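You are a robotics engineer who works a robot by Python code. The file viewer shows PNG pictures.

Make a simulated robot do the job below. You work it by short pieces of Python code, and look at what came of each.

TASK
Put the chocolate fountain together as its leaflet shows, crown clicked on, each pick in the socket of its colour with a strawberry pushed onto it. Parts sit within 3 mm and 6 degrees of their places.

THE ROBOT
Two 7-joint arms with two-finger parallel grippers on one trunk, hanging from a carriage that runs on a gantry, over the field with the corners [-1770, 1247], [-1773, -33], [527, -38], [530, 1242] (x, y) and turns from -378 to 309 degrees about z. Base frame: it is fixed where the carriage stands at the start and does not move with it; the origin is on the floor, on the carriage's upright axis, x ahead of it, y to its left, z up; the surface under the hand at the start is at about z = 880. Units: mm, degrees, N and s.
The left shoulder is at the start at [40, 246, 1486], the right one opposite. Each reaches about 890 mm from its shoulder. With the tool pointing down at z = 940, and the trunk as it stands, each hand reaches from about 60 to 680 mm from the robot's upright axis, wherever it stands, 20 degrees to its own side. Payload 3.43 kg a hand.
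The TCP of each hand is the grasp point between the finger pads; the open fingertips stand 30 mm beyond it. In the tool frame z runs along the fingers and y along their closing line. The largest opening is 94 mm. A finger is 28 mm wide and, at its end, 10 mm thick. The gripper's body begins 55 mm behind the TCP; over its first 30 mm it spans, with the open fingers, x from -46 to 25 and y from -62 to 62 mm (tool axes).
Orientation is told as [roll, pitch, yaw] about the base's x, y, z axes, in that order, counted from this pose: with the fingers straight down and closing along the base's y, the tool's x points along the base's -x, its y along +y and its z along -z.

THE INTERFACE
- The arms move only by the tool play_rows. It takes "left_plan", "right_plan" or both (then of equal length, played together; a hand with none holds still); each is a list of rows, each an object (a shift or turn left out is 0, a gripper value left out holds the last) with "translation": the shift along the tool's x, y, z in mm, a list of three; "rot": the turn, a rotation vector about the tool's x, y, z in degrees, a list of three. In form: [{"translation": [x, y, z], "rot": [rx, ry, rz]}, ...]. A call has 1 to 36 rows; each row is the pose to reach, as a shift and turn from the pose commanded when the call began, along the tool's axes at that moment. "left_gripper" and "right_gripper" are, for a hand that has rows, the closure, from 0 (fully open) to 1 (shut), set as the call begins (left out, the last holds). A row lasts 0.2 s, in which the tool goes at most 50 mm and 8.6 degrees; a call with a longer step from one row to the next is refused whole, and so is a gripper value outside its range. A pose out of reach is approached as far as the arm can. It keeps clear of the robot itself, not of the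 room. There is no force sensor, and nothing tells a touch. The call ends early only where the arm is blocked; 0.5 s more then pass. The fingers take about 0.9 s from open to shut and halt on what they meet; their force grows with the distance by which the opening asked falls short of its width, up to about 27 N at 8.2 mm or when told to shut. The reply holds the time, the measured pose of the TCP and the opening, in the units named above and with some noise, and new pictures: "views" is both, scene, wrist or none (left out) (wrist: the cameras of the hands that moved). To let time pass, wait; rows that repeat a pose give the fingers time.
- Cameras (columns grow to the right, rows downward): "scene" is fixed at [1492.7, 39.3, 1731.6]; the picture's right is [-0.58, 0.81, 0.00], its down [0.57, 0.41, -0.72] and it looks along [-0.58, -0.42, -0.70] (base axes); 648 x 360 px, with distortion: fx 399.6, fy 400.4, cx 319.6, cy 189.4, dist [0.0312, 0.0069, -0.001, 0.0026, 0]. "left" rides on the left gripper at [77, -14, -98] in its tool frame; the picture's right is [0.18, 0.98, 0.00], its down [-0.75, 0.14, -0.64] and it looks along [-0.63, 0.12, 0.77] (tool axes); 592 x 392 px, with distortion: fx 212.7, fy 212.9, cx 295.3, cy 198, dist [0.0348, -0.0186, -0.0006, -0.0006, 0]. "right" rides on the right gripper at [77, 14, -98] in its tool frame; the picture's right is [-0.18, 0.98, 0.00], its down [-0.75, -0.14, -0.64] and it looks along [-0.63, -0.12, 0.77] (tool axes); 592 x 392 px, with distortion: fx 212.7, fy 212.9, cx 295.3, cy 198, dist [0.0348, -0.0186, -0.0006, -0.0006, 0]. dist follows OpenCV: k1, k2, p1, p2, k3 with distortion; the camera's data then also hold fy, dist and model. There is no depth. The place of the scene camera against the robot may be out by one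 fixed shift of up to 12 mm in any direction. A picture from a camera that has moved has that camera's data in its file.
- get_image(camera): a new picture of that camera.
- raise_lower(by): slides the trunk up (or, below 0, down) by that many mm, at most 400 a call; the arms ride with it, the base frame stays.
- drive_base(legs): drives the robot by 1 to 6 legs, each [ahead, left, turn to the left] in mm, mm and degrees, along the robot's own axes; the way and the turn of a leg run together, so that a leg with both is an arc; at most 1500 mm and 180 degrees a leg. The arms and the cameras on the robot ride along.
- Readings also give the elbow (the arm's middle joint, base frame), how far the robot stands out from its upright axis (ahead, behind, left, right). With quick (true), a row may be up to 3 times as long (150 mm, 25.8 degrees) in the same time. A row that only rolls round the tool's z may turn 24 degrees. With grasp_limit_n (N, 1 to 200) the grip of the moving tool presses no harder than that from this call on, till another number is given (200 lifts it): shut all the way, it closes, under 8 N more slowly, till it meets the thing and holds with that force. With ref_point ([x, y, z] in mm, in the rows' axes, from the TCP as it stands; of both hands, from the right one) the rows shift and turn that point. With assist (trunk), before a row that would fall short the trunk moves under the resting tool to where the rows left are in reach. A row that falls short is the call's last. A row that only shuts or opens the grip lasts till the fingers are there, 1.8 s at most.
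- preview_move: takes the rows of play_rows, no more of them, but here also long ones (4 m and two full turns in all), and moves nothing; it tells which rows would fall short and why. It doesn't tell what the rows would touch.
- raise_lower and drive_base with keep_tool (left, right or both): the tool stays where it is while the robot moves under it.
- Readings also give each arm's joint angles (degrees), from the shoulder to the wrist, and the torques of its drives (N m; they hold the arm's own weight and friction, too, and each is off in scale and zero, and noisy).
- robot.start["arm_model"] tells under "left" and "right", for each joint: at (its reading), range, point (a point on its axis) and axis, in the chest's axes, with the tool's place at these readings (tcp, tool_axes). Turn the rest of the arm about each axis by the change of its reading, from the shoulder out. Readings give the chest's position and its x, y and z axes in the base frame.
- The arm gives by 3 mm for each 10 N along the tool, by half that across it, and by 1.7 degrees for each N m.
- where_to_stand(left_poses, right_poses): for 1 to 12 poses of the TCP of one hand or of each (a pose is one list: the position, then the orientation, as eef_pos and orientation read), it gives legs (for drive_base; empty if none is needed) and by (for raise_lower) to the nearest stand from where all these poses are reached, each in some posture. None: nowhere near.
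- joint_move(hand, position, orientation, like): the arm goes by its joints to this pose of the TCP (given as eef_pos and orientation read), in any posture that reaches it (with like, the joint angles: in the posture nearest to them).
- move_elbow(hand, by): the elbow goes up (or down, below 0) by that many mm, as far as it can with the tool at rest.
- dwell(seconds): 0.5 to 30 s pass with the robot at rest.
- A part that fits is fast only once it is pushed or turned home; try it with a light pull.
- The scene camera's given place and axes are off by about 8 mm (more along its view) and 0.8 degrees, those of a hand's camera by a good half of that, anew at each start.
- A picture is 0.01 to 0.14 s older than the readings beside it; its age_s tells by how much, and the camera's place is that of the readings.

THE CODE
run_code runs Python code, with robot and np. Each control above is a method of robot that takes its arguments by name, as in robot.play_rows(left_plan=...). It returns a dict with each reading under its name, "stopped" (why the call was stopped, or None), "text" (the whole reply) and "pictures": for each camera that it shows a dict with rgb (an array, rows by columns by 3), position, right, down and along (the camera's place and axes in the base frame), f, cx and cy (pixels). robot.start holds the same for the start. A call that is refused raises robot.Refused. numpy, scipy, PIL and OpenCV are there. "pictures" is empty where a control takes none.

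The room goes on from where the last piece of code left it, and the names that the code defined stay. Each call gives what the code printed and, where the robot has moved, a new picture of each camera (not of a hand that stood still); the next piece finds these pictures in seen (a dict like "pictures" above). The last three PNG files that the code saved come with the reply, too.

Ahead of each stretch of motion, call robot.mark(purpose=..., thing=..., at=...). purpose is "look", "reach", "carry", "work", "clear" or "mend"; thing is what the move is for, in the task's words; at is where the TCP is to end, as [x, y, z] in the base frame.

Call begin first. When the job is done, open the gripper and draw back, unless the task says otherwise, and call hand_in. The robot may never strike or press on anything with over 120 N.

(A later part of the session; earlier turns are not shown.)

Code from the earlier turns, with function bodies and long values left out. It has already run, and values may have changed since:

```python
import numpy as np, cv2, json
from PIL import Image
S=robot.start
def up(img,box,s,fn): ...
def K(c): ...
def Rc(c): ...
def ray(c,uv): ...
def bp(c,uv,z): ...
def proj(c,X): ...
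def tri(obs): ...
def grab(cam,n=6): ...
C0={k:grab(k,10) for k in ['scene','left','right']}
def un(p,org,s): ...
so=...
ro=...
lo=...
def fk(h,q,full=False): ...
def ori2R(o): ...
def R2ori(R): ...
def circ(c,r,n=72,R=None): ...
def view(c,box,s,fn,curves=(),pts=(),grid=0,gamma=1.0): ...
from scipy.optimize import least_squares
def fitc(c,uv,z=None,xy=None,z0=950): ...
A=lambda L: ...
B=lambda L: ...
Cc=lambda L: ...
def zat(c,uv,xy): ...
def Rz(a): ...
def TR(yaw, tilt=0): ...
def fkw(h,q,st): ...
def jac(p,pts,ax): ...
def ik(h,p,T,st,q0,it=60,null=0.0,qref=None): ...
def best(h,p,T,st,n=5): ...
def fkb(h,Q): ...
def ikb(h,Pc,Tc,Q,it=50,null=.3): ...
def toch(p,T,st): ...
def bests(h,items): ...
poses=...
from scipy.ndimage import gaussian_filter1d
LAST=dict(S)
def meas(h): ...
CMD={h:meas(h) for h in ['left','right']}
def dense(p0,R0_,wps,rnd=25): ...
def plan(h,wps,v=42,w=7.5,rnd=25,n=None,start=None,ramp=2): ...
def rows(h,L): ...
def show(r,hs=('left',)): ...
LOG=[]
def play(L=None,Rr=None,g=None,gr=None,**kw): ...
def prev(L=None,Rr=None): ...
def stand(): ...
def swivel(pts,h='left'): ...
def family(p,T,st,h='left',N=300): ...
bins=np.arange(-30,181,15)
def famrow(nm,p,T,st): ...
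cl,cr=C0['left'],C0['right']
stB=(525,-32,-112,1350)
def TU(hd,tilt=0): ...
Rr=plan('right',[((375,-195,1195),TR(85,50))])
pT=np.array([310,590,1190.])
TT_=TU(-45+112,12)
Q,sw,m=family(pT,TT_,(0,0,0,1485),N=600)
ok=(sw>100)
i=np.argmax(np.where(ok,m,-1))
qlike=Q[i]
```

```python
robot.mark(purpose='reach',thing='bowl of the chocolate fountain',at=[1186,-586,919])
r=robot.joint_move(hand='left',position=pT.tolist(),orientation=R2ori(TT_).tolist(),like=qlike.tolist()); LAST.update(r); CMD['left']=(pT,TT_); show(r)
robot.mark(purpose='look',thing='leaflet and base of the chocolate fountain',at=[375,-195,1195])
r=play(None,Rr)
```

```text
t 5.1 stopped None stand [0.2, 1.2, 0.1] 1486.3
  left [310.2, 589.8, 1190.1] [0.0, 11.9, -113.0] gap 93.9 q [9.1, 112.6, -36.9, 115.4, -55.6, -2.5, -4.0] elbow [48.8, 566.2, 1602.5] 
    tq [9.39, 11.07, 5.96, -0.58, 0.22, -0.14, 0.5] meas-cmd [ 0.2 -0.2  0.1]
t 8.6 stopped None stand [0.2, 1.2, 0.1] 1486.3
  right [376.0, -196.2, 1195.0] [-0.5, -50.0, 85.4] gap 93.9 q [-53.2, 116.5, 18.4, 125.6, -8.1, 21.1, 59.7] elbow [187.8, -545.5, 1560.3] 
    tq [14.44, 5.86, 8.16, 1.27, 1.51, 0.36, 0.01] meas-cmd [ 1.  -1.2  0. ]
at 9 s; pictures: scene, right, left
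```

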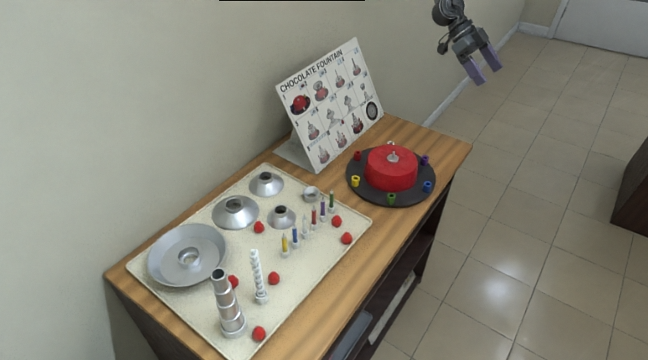

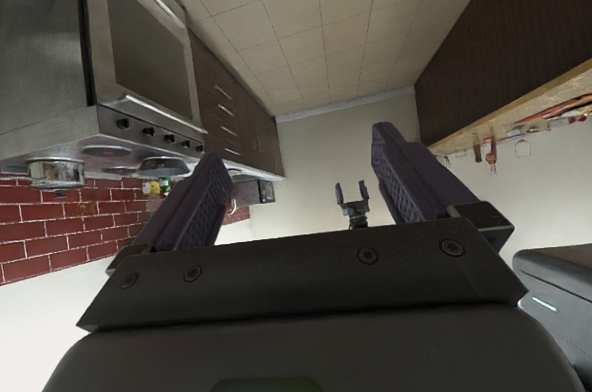

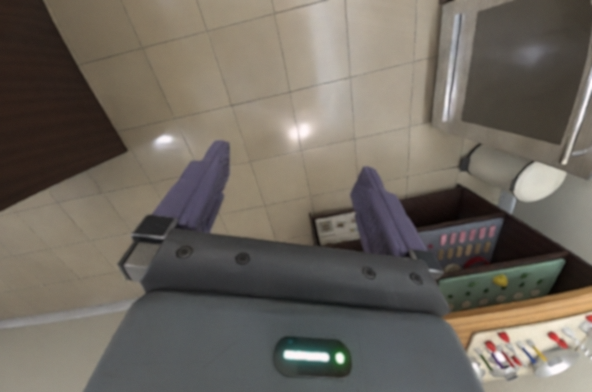

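```python
def leg_to(x,y,hd):
    x0,y0,h0=LAST['robot x, y, heading']; th=hd-h0; d=Rz(-h0-th/2)@np.array([x-x0,y-y0,0])
    k=1 if abs(th)<1e-3 else np.radians(th/2)/np.sin(np.radians(th/2))
    return [float(d[0]*k),float(d[1]*k),float(th)]
def ride(r,keep=()):
    s0=stand(); LAST.update(r); s1=stand(); LOG.append(r)
    for h in CMD:
        if h not in keep: CMD[h]=meas(h)
    if r['stopped']: print(r['text'])
    show(r)
print(bp(seen['left'],(128,151),0))
lg=leg_to(523,-31,-112); print(lg)
robot.mark(purpose='reach',thing='bowl of the chocolate fountain',at=[1186,-586,919])
r=robot.drive_base(legs=[lg]); ride(r)
```

```text
[-680.88096723  497.32389859    0.        ]
[376.671696658451, 489.5691498189549, -112.1]
t 13.8 stopped None stand [521.4, -37.0, -111.5] 1486.5
  left [952.8, -537.9, 1190.8] [0.1, 11.8, 135.6] gap 93.9 q [9.0, 112.6, -36.8, 115.3, -55.7, -2.5, -3.9] elbow [1028.8, -285.1, 1602.2] 
    tq [11.49, 11.52, 5.51, -0.37, 0.56, -0.35, 0.48] meas-cmd [0. 0. 0.]
at 14 s; pictures: scene, right, left
```

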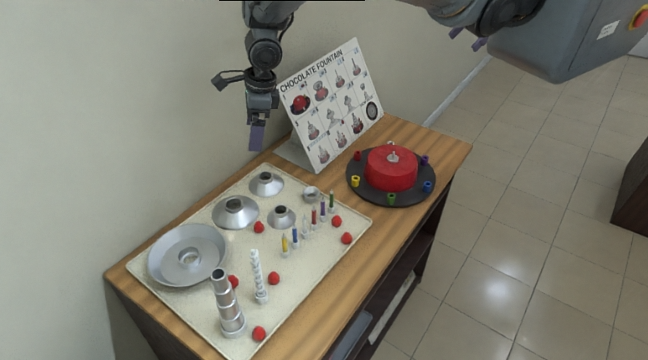

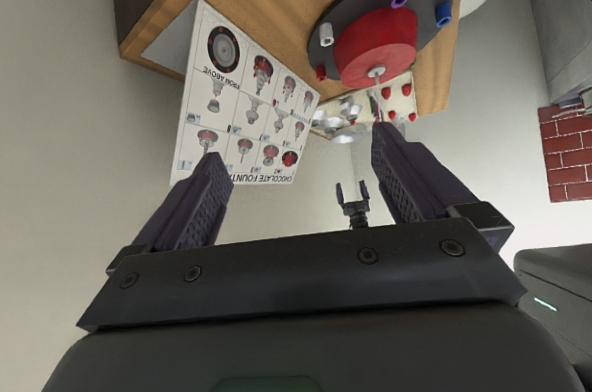

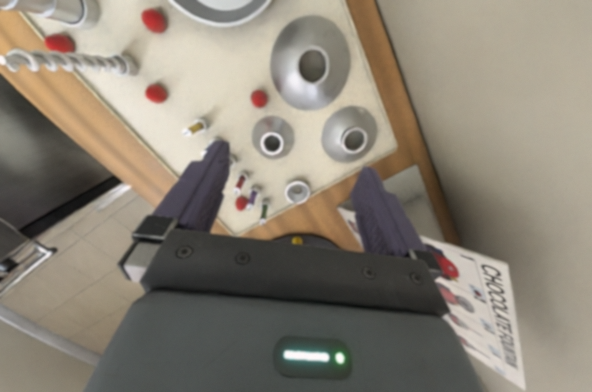

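```python
C1={k:grab(k,10) for k in ['left','right']}
im=view(C1['right'],(160,0,340,195),7,None); Image.fromarray(im[::-1,::-1].copy()).save('a.png')
cv=[circ((999.2,-610.8,884),67),circ((999.2,-610.8,918),23),circ((860,-614.7,884),54.4),circ((860,-614.7,919),19),circ((939.6,-488.9,884),41.6),circ((939.6,-488.9,919),16.5),circ((826.1,-470.3,908),25),circ((1188.7,-588.6,913),98),circ((1165.3,-363.9,907),15)]
view(C1['left'],(190,0,400,235),6,'b.png',cv)
view(C1['left'],(0,0,220,150),6,'c.png',cv)
```

```text
at 14 s; pictures: a.png, b.png, c.png
```

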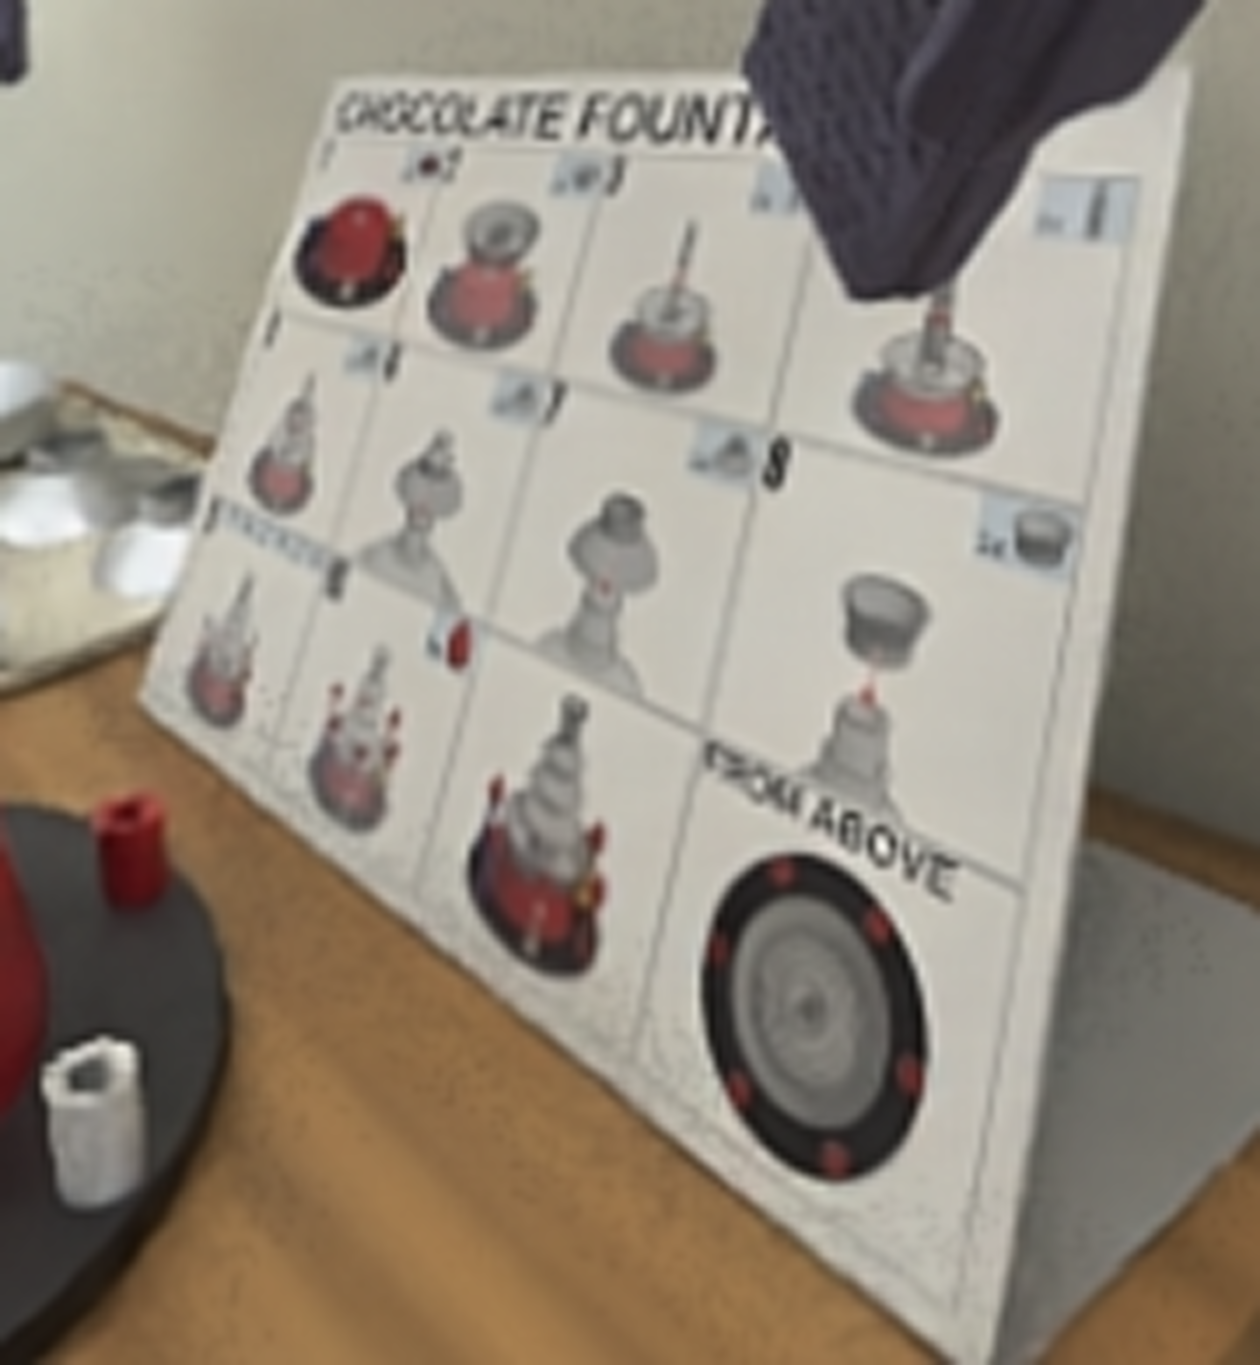

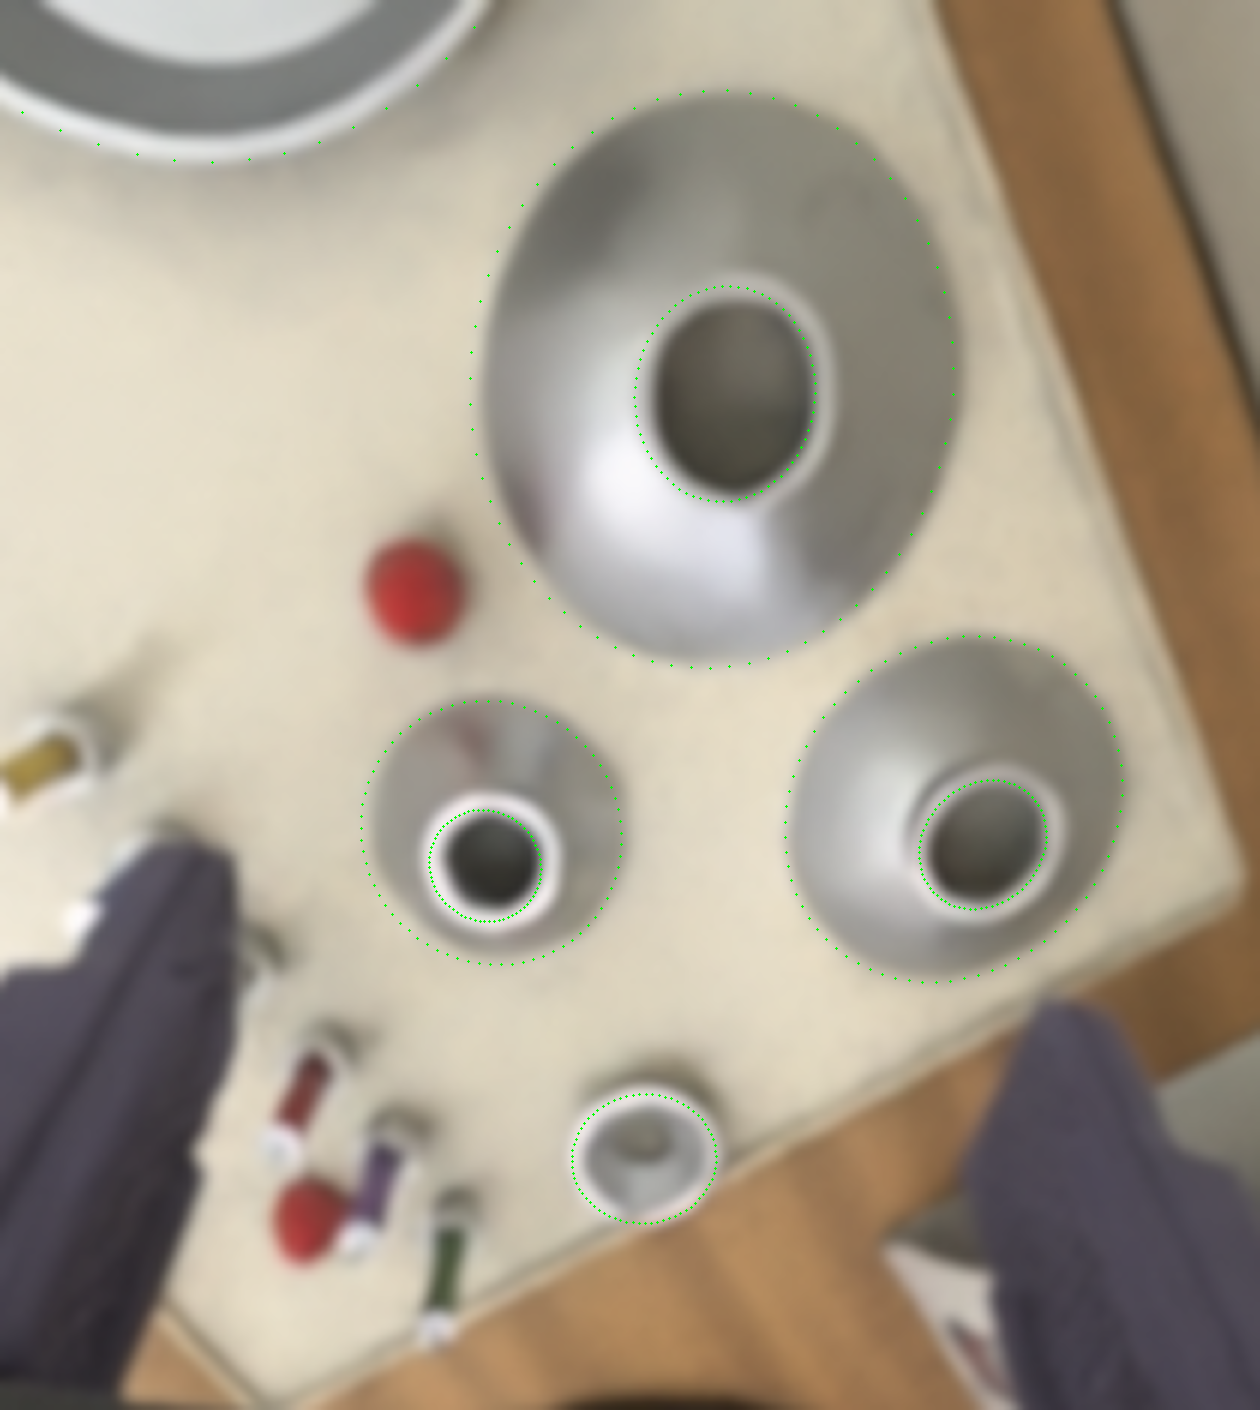

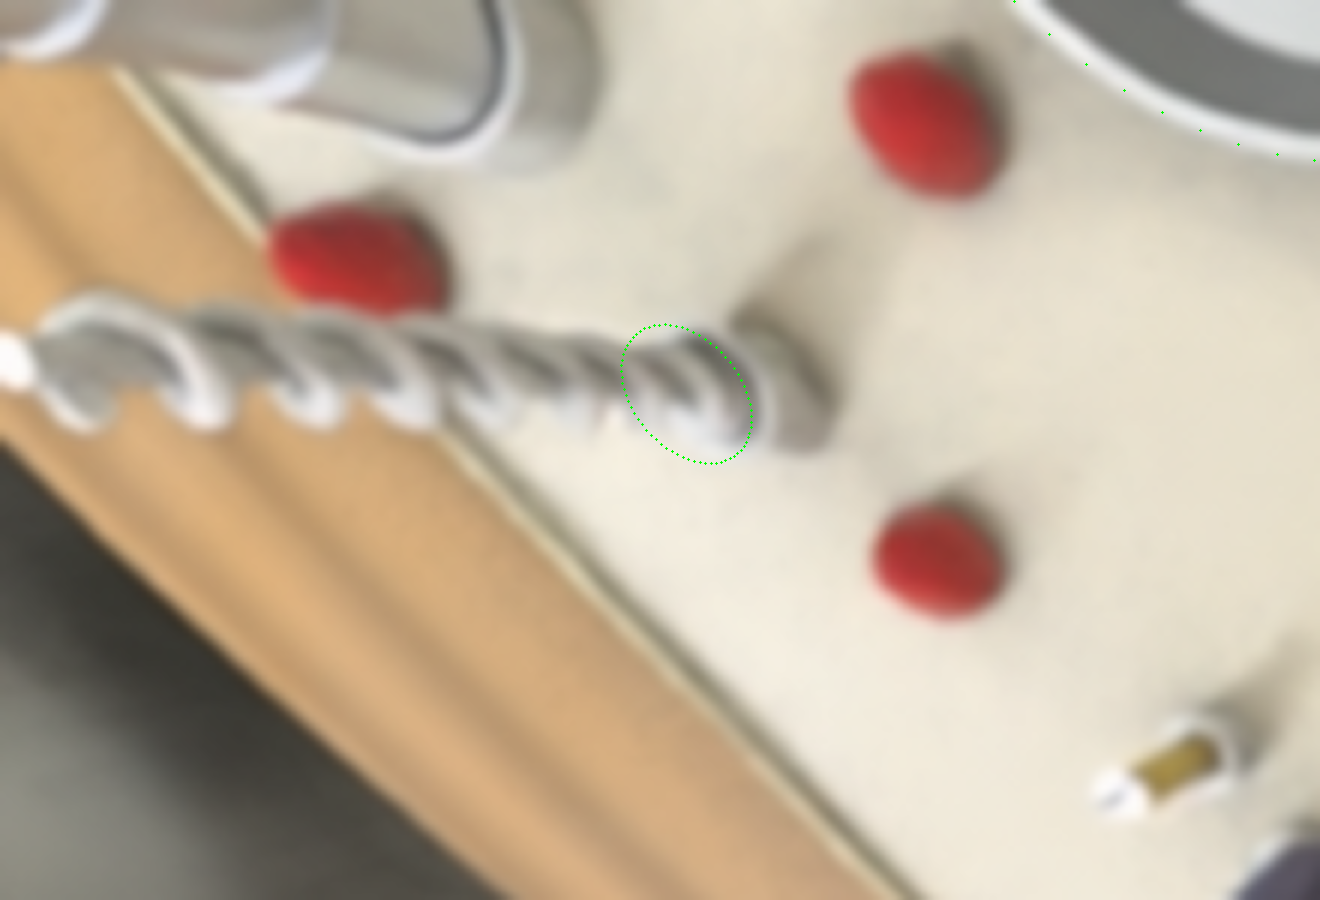

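```python
robot.mark(purpose='reach',thing='bowl of the chocolate fountain',at=[1186,-586,919])
r=robot.raise_lower(by=-85); ride(r)
L=plan('left',[((1150,-575,1060),TU(-45,10)),((1184,-585,985),TU(-45,10))],rnd=60)
r=prev(L)
if 'every row' in r['text']: r=play(L,g=0.12)
```

```text
t 15.3 stopped None stand [521.5, -37.1, -111.5] 1402.9
  left [952.3, -538.9, 1106.2] [0.1, 11.8, 135.6] gap 93.9 q [8.9, 112.6, -36.9, 115.3, -55.5, -2.5, -4.0] elbow [1027.0, -287.7, 1518.9] 
    tq [9.34, 10.83, 5.47, -0.98, 0.47, -0.36, 0.32] meas-cmd [0. 0. 0.]
9 rows: every row is in reach
t 17.6 stopped None stand [521.5, -37.1, -111.5] 1402.9
  left [1185.4, -583.1, 984.2] [0.1, 10.3, 134.9] gap 82.9 q [2.5, 84.4, -28.8, 51.5, -56.8, 5.9, -56.7] elbow [1033.7, -310.1, 1353.5] 
    tq [9.22, 16.97, 4.77, -0.3, 1.01, -0.05, 0.47] meas-cmd [ 1.4  1.9 -0.8]
at 18 s; pictures: scene, right, left
```

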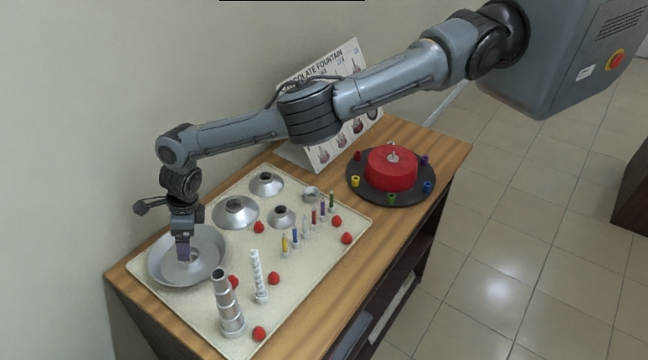

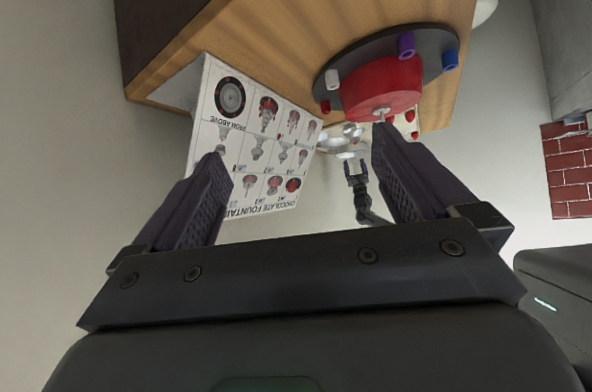

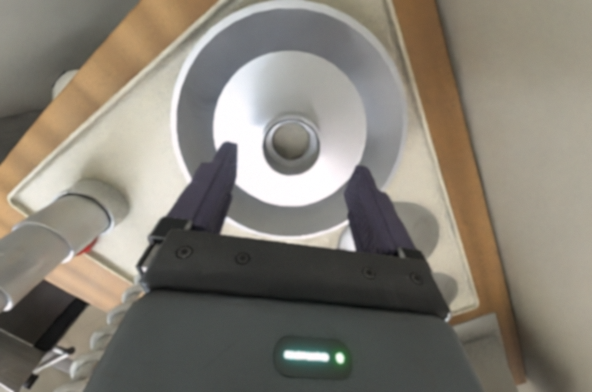

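```python
C2={k:grab(k,8) for k in ['left','right','scene']}
def camtool(c,p,R): return R.T@(np.array(c['position'])-p), R.T@Rc(c).T
for c,p,o in [(C0['left'],S['left_eef_pos'],S['left_orientation']),(C1['left'],[952.8,-537.9,1190.8],[0.1,11.8,135.6]),(C2['left'],LAST['left_eef_pos'],LAST['left_orientation'])]:
    a,b=camtool(c,np.array(p),ori2R(o)); print(a.round(2),b.T.round(4).tolist())
view(C2['left'],(160,0,420,245),5,'a.png',[circ((1188.7,-588.6,887),73.8),circ((1188.7,-588.6,913),98)])
view(C2['left'],(245,100,335,190),13,'b.png')
```

```text
[ 76.13 -15.27 -97.1 ] [[0.1815, 0.9834, 0.0009], [-0.7543, 0.1398, -0.6415], [-0.631, 0.1157, 0.7671]]
[ 77.42 -13.88 -97.04] [[0.1834, 0.983, -0.0001], [-0.7542, 0.1406, -0.6414], [-0.6305, 0.1177, 0.7672]]
[ 76.43 -13.93 -97.23] [[0.1847, 0.9828, 0.0027], [-0.7532, 0.1433, -0.642], [-0.6313, 0.1165, 0.7667]]
at 18 s; pictures: a.png, b.png
```

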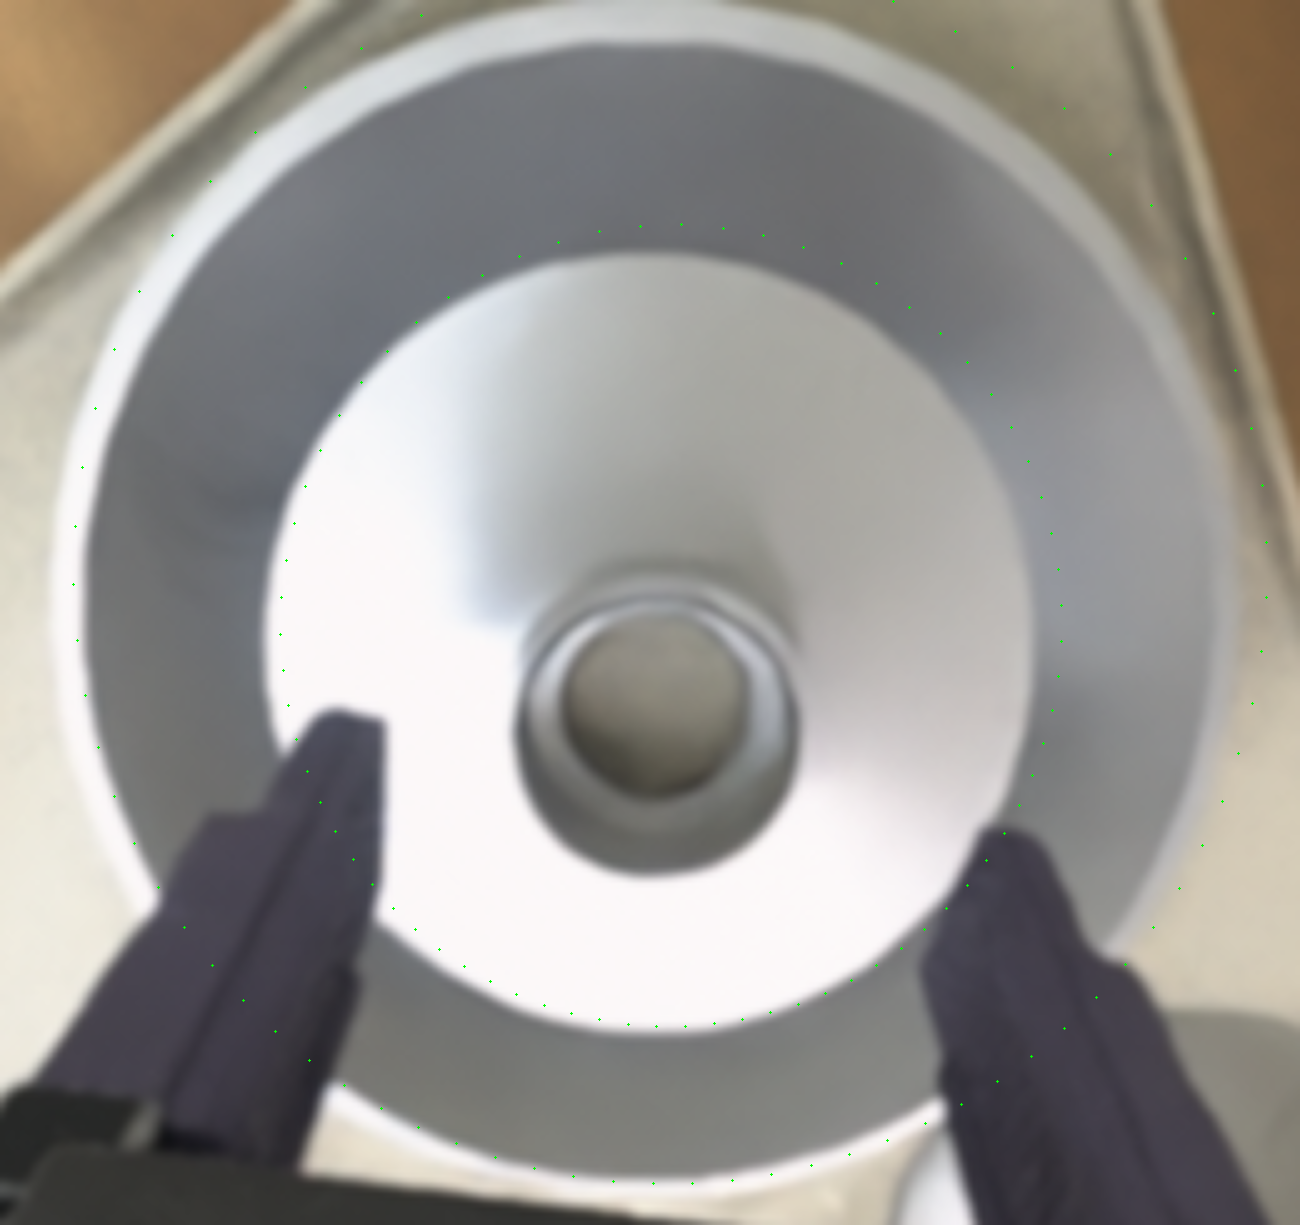

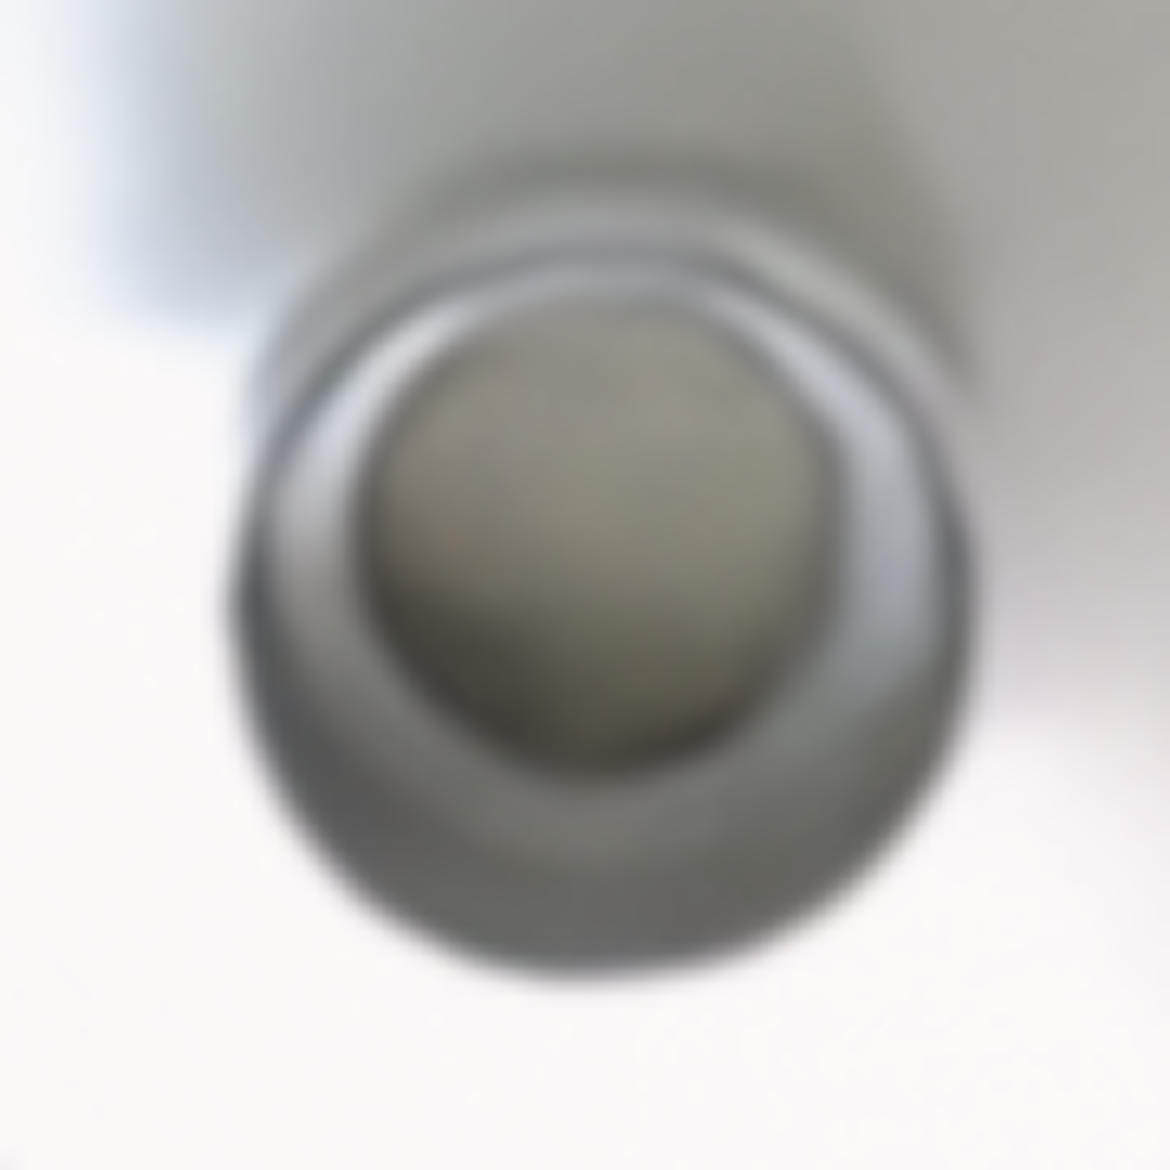

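```python
from scipy.ndimage import map_coordinates
def edges(c,pts3,rng_=3.0,thr=4,sign=0,closed=True,chan=None):
    uv=proj(c,pts3); t=np.gradient(uv,axis=0); t/=np.linalg.norm(t,axis=1,keepdims=True); n=np.c_[t[:,1],-t[:,0]]
    if np.mean(((uv-uv.mean(0))*n).sum(1))<0: n=-n
    s=np.arange(-rng_-1,rng_+1.01,.1); G=uv[:,None]+s[None,:,None]*n[:,None]
    im=c['rgb'].astype(float); H,W=im.shape[:2]
    V=np.stack([map_coordinates(im[...,k],[G[...,1],G[...,0]],order=3,mode='nearest') for k in range(3)],-1)
    V=255*(V/255).clip(0,1)**1.0
    D=gaussian_filter1d(V,4,axis=1,order=1)*10
    if chan is not None: M=D@np.array(chan,float)
    else: M=np.linalg.norm(D,axis=2)/1.73 if sign==0 else sign*D.mean(2)
    M=M[:,10:-10]; i=M.argmax(1); k=np.arange(len(uv))
    ok=(i>0)&(i<M.shape[1]-1)&(M[k,i]>thr)&(uv[:,0]>2)&(uv[:,0]<W-3)&(uv[:,1]>2)&(uv[:,1]<H-3)
    return (uv+s[10:-10][i][:,None]*n)[ok]
def arc(cen,r,a0=0,a1=360,n=60):
    a=np.radians(np.linspace(a0,a1,n,endpoint=(a1-a0)<360)); return np.c_[cen[0]+r*np.cos(a),cen[1]+r*np.sin(a),np.full(n,cen[2])]
def cfit(c,cen,r,arcs=((0,360),),rng_=3,fixr=False,it=3,**kw):
    cen=np.array(cen,float)
    for k in range(it):
        uv=np.vstack([edges(c,arc(cen,r,a,b,max(8,int((b-a)/5))),rng_ if k==0 else min(rng_,2.0),**kw) for a,b in arcs])
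        P=bp(c,uv,cen[2])[:,:2]
        o=least_squares(lambda p:np.linalg.norm(P-p[:2],axis=1)-(r if fixr else p[2]),[cen[0],cen[1],r],loss='soft_l1',f_scale=.3)
        cen[:2]=o.x[:2]; r=r if fixr else o.x[2]
    keep=np.abs(o.fun)<max(.5,2.5*np.median(np.abs(o.fun))*1.48)
    return cen,r,uv[keep],np.median(np.abs(o.fun))
def pf(nm,f): print(nm,f[0].round(2),'r %.2f n %d res %.2f'%(f[1],len(f[2]),f[3])); return f
RAW=dict(L0=('left',C0['left']),R0=('right',C0['right']),S0=('scene',C0['scene']),L1=('left',C1['left']),R1=('right',C1['right']),L2=('left',C2['left']),R2=('right',C2['right']))
COBS=[];POBS=[];CIR={};PTS={}
def addc(vn,nm,cen,r,**kw):
    f=pf(vn+' '+nm,cfit(RAW[vn][1],cen,r,**kw)); COBS.append((vn,nm,f[2])); CIR.setdefault(nm,np.r_[f[0],f[1]]); return f
addc('L2','bfloor',(1190,-585,887),72,rng_=5,sign=-1)
addc('L2','brim_in',(1190,-585,913),93,rng_=5,sign=1)
addc('L1','bfloor',(1190,-585,887),72,rng_=3,sign=-1,arcs=((105,165),),fixr=True)
addc('L1','brim_in',(1190,-585,913),93,rng_=3,sign=1,arcs=((95,170),),fixr=True)
addc('S0','bfloor',(1188.7,-588.6,887),73.8,rng_=2,thr=2,arcs=((100,330),))
addc('L2','bcol',(1190,-585,905),25,rng_=5,sign=1,arcs=((30,240),))
addc('S0','bcol',(1188.7,-588.6,905),25,rng_=2,sign=1,arcs=((120,310),))
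for nm,xy,rb,rh in [('big',(999.2,-610.8),67,21.5),('mid',(860,-614.7),54.4,18.5),('small',(939.6,-488.9),41.6,15.5)]:
    for vn in ('L1','S0'):
        addc(vn,nm+'_b',xy+(884,),rb,rng_=2.5,thr=3,arcs=((0,360),) if vn=='L1' else ((-70,130),),chan=(.8,.4,-1.0))
        addc(vn,nm+'_h',xy+(919,),rh,rng_=2.5,sign=1)
for vn,a in (('L0',((0,360),)),('R0',((170,400),)),('S0',((0,360),)),('R1',((90,270),))):
    addc(vn,'redtop',(598.4,-325,946),75,rng_=3,arcs=a)
def showobs(vn,box,s,fn):
    im=view(RAW[vn][1],box,s,None)
    for v,nm,uv in COBS:
        if v==vn:
            for p in (uv-[box[0],box[1]]+.5)*s-.5: cv2.circle(im,(int(round(p[0])),int(round(p[1]))),1,(0,255,0),-1)
    Image.fromarray(im).save(fn)
showobs('S0',(135,135,440,295),5,'a.png'); showobs('L0',(0,0,230,200),5,'b.png'); showobs('R1',(300,0,460,110),7,'c.png')
```

```text
L2 bfloor [1188.9  -583.78  887.  ] r 72.95 n 65 res 0.14
L2 brim_in [1188.11 -583.64  913.  ] r 93.70 n 57 res 0.16
L1 bfloor [1187.13 -586.66  887.  ] r 72.00 n 9 res 0.01
L1 brim_in [1189.04 -587.68  913.  ] r 93.00 n 12 res 0.11
S0 bfloor [1189.3  -586.81  887.  ] r 73.97 n 44 res 1.14
L2 bcol [1188.14 -583.57  905.  ] r 25.70 n 42 res 0.10
S0 bcol [1187.71 -588.07  905.  ] r 26.04 n 38 res 0.31
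L1 big_b [ 997.86 -613.42  884.  ] r 66.66 n 67 res 0.26
L1 big_h [ 997.64 -612.48  919.  ] r 20.87 n 72 res 0.26
S0 big_b [ 999.76 -610.23  884.  ] r 68.17 n 38 res 0.45
S0 big_h [ 999.84 -611.    919.  ] r 21.02 n 70 res 0.63
L1 mid_b [ 860.44 -615.94  884.  ] r 53.77 n 70 res 0.36
L1 mid_h [ 859.92 -615.69  919.  ] r 17.33 n 72 res 0.20
S0 mid_b [ 862.1  -613.63  884.  ] r 54.16 n 38 res 0.37
S0 mid_h [ 859.7  -615.67  919.  ] r 18.82 n 67 res 0.40
L1 small_b [ 940.18 -492.44  884.  ] r 40.89 n 71 res 0.40
L1 small_h [ 939.49 -491.55  919.  ] r 14.13 n 72 res 0.17
S0 small_b [ 941.26 -488.46  884.  ] r 41.78 n 38 res 0.33
S0 small_h [ 939.95 -489.5   919.  ] r 15.92 n 72 res 0.32
L0 redtop [ 599.04 -324.98  946.  ] r 73.59 n 69 res 0.37
R0 redtop [ 596.54 -324.5   946.  ] r 76.81 n 38 res 0.33
S0 redtop [ 599.17 -326.62  946.  ] r 74.57 n 56 res 0.44
R1 redtop [ 593.08 -321.47  946.  ] r 74.98 n 35 res 0.29
at 18 s; pictures: a.png, b.png, c.png
```

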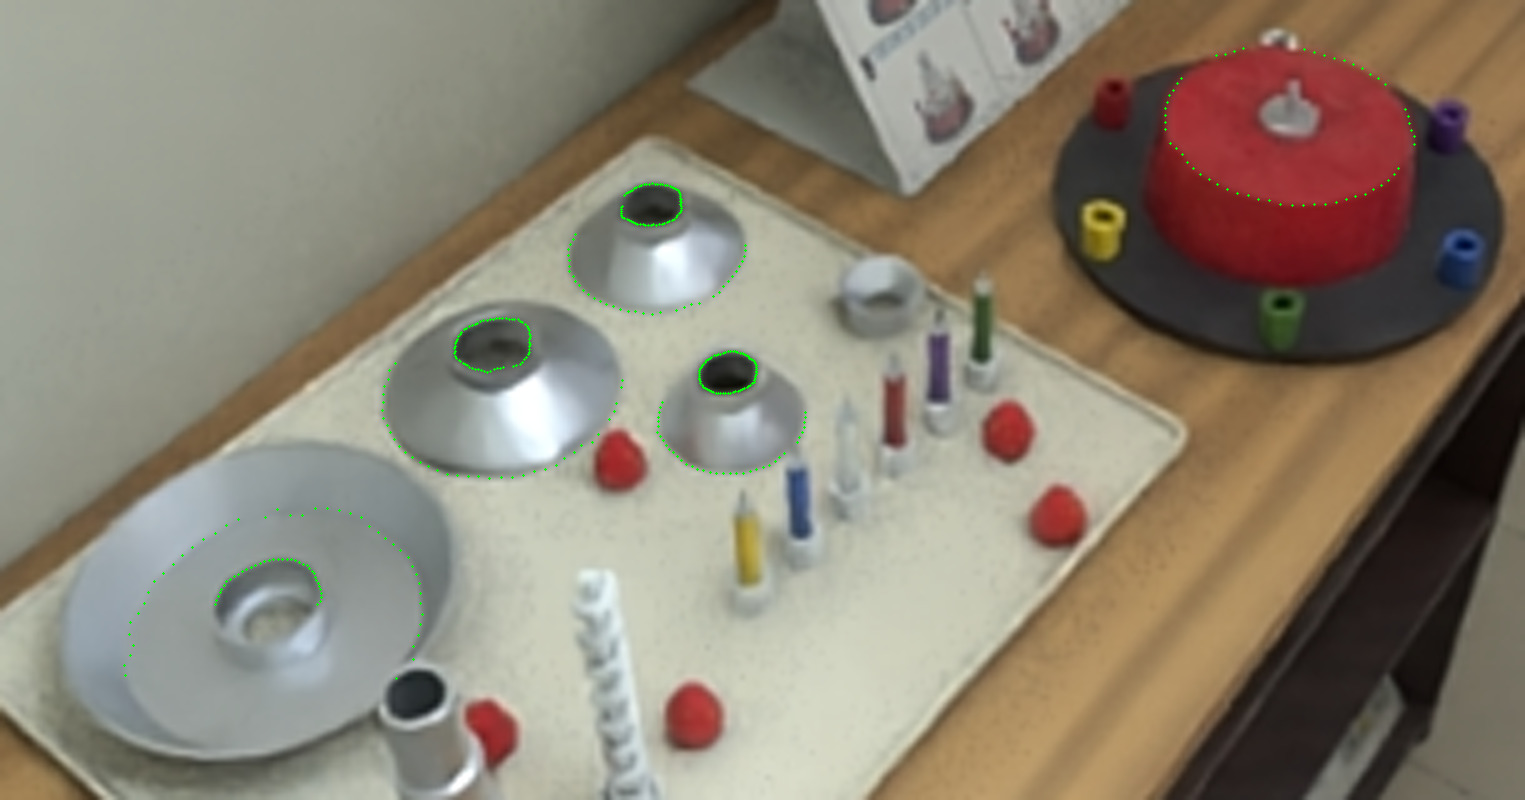

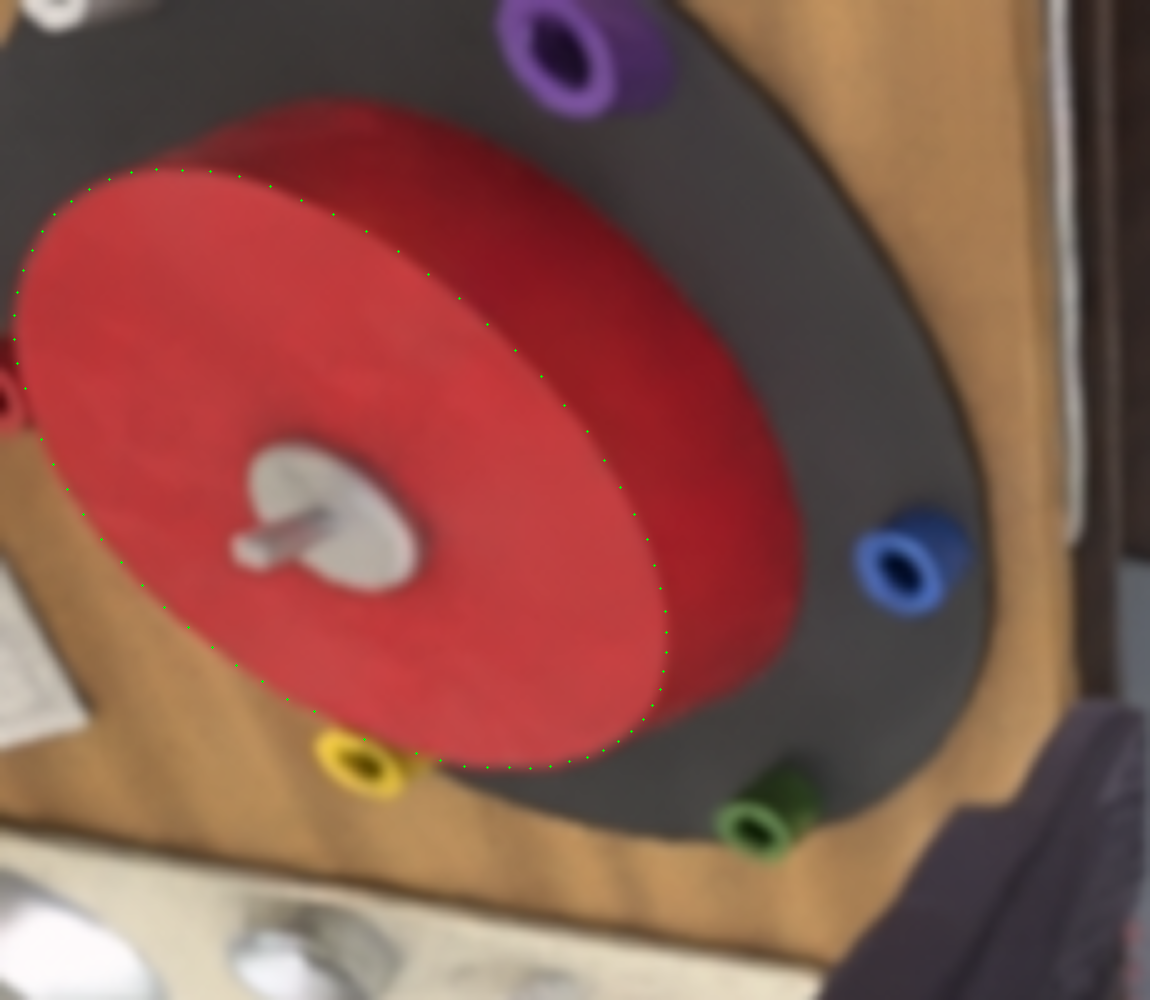

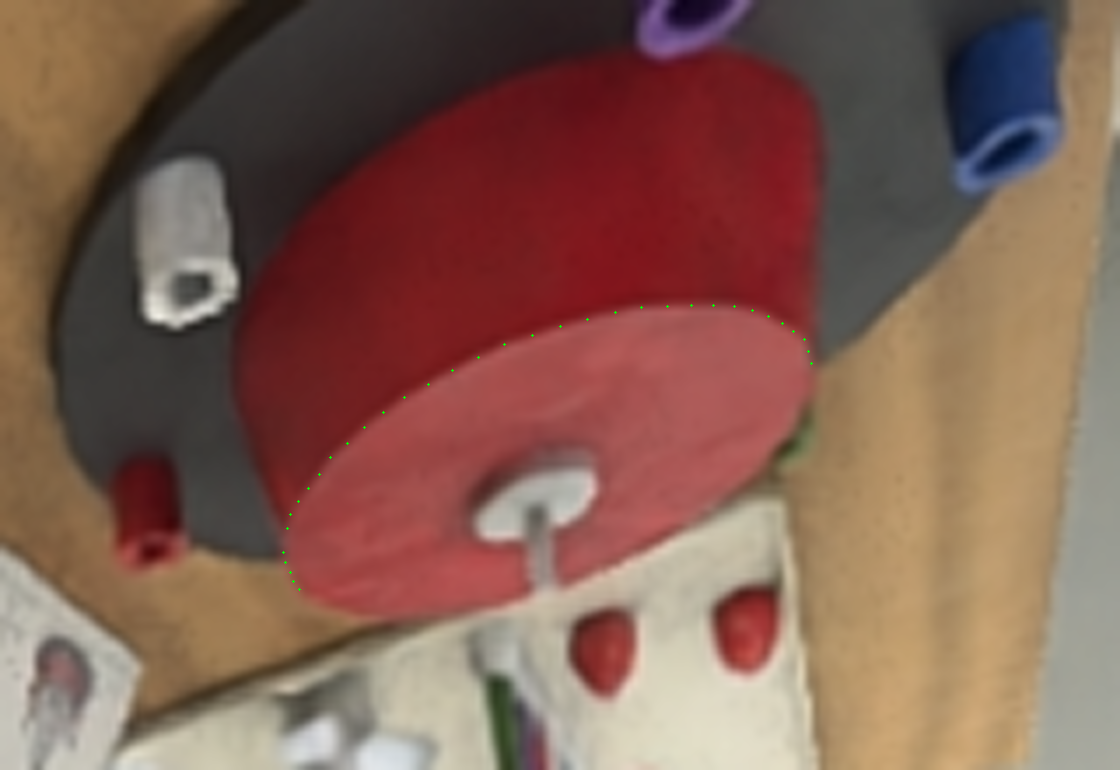

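```python
def edges(c,pts3,rng_=3.0,thr=4,sign=0,chan=None,uv=None):
    uv=proj(c,pts3); t=np.gradient(uv,axis=0); t/=np.linalg.norm(t,axis=1,keepdims=True); n=np.c_[t[:,1],-t[:,0]]
    if np.mean(((uv-uv.mean(0))*n).sum(1))<0: n=-n
    s=np.arange(-rng_-1,rng_+1.01,.1); G=uv[:,None]+s[None,:,None]*n[:,None]
    im=255*(c['rgb']/255.)**2.0; H,W=im.shape[:2]
    V=np.stack([map_coordinates(im[...,k],[G[...,1],G[...,0]],order=3,mode='nearest') for k in range(3)],-1)
    D=gaussian_filter1d(V,4,axis=1,order=1)*10
    if chan is not None: M=D@np.array(chan,float)
    else: M=np.linalg.norm(D,axis=2)/1.73 if sign==0 else sign*D.mean(2)
    M=M[:,10:-10]; i=M.argmax(1); k=np.arange(len(uv))
    ok=(i>0)&(i<M.shape[1]-1)&(M[k,i]>thr)&(uv[:,0]>2)&(uv[:,0]<W-3)&(uv[:,1]>2)&(uv[:,1]<H-3)
    return (uv+s[10:-10][i][:,None]*n)[ok]
COBS=[];CIR={}
addc('L2','bfloor',(1190,-585,887),72,rng_=5,sign=-1)
addc('L2','brim_in',(1190,-585,913),93,rng_=5,sign=1)
addc('L1','bfloor',(1190,-585,887),73,rng_=3,sign=-1,arcs=((105,165),),fixr=True)
addc('L1','brim_in',(1190,-585,913),94,rng_=3,sign=1,arcs=((95,170),),fixr=True)
addc('L2','bcol',(1190,-585,905),25,rng_=5,sign=1,arcs=((30,240),))
addc('S0','bcol',(1188.7,-588.6,905),25,rng_=2,sign=1,arcs=((120,310),))
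for nm,xy,rb,rh in [('big',(999.2,-610.8),67,21.5),('mid',(860,-614.7),54.4,18.5),('small',(939.6,-488.9),41.6,15.5)]:
    for vn in ('L1','S0'):
        addc(vn,nm+'_b',xy+(884,),rb,rng_=2.5,thr=3,arcs=((0,360),) if vn=='L1' else ((-70,130),),chan=(.8,.4,-1.0))
        addc(vn,nm+'_h',xy+(919,),rh,rng_=2.5,sign=1)
for vn,a in (('L0',((0,360),)),('R0',((170,400),)),('S0',((0,360),)),('R1',((90,270),))):
    addc(vn,'redtop',(598.4,-325,946),75,rng_=3,arcs=a,thr=2)
POBS=[('S0',k,v) for k,v in so.items()]+[('R0',k,v) for k,v in ro.items()]+[('L0',k,v) for k,v in lo.items() if k!='purple']
POBS+=[('R1',k,un(v,(300,0),7)) for k,v in dict(white=(190,290),red=(152,551),blue=(1008,152),hub=(536,503)).items()]
for k in so: PTS[k]=tri([(RAW[v][1],uv) for v,n,uv in POBS if n==k])[0]
ims=[view(C1['left'],(195,130,255,190),10,None),view(C1['left'],(335,155,395,215),10,None),view(C2['left'],(195,130,255,190),10,None),view(C2['left'],(335,155,395,215),10,None)]
Image.fromarray(np.vstack([np.hstack(ims[:2]),np.hstack(ims[2:])])).save('a.png')
view(C2['scene'],(125,180,225,275),10,'b.png')
```

```text
L2 bfloor [1188.97 -583.89  887.  ] r 72.69 n 64 res 0.14
L2 brim_in [1188.06 -583.52  913.  ] r 93.89 n 56 res 0.14
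L1 bfloor [1188.02 -587.7   887.  ] r 73.00 n 9 res 0.03
L1 brim_in [1189.72 -587.98  913.  ] r 94.00 n 12 res 0.10
L2 bcol [1188.11 -583.55  905.  ] r 26.02 n 42 res 0.11
S0 bcol [1187.8  -588.11  905.  ] r 26.27 n 38 res 0.32
L1 big_b [ 997.83 -613.35  884.  ] r 67.00 n 70 res 0.25
L1 big_h [ 997.54 -612.13  919.  ] r 21.49 n 72 res 0.30
S0 big_b [ 999.69 -610.17  884.  ] r 68.60 n 39 res 0.53
S0 big_h [ 999.88 -611.03  919.  ] r 21.31 n 71 res 0.66
L1 mid_b [ 860.42 -615.89  884.  ] r 54.22 n 71 res 0.34
L1 mid_h [ 859.79 -615.52  919.  ] r 17.89 n 72 res 0.20
S0 mid_b [ 862.23 -613.53  884.  ] r 54.54 n 38 res 0.36
S0 mid_h [ 859.67 -615.7   919.  ] r 19.55 n 67 res 0.47
L1 small_b [ 940.1  -492.45  884.  ] r 41.28 n 68 res 0.35
L1 small_h [ 939.43 -491.45  919.  ] r 14.97 n 72 res 0.17
S0 small_b [ 941.09 -488.44  884.  ] r 42.24 n 38 res 0.56
S0 small_h [ 939.94 -489.55  919.  ] r 16.74 n 72 res 0.32
L0 redtop [ 599.05 -325.18  946.  ] r 73.39 n 69 res 0.27
R0 redtop [ 596.36 -324.57  946.  ] r 76.38 n 43 res 0.29
S0 redtop [ 598.92 -326.62  946.  ] r 74.49 n 60 res 0.64
R1 redtop [ 593.46 -321.53  946.  ] r 74.99 n 36 res 0.28
at 18 s; pictures: a.png, b.png
```

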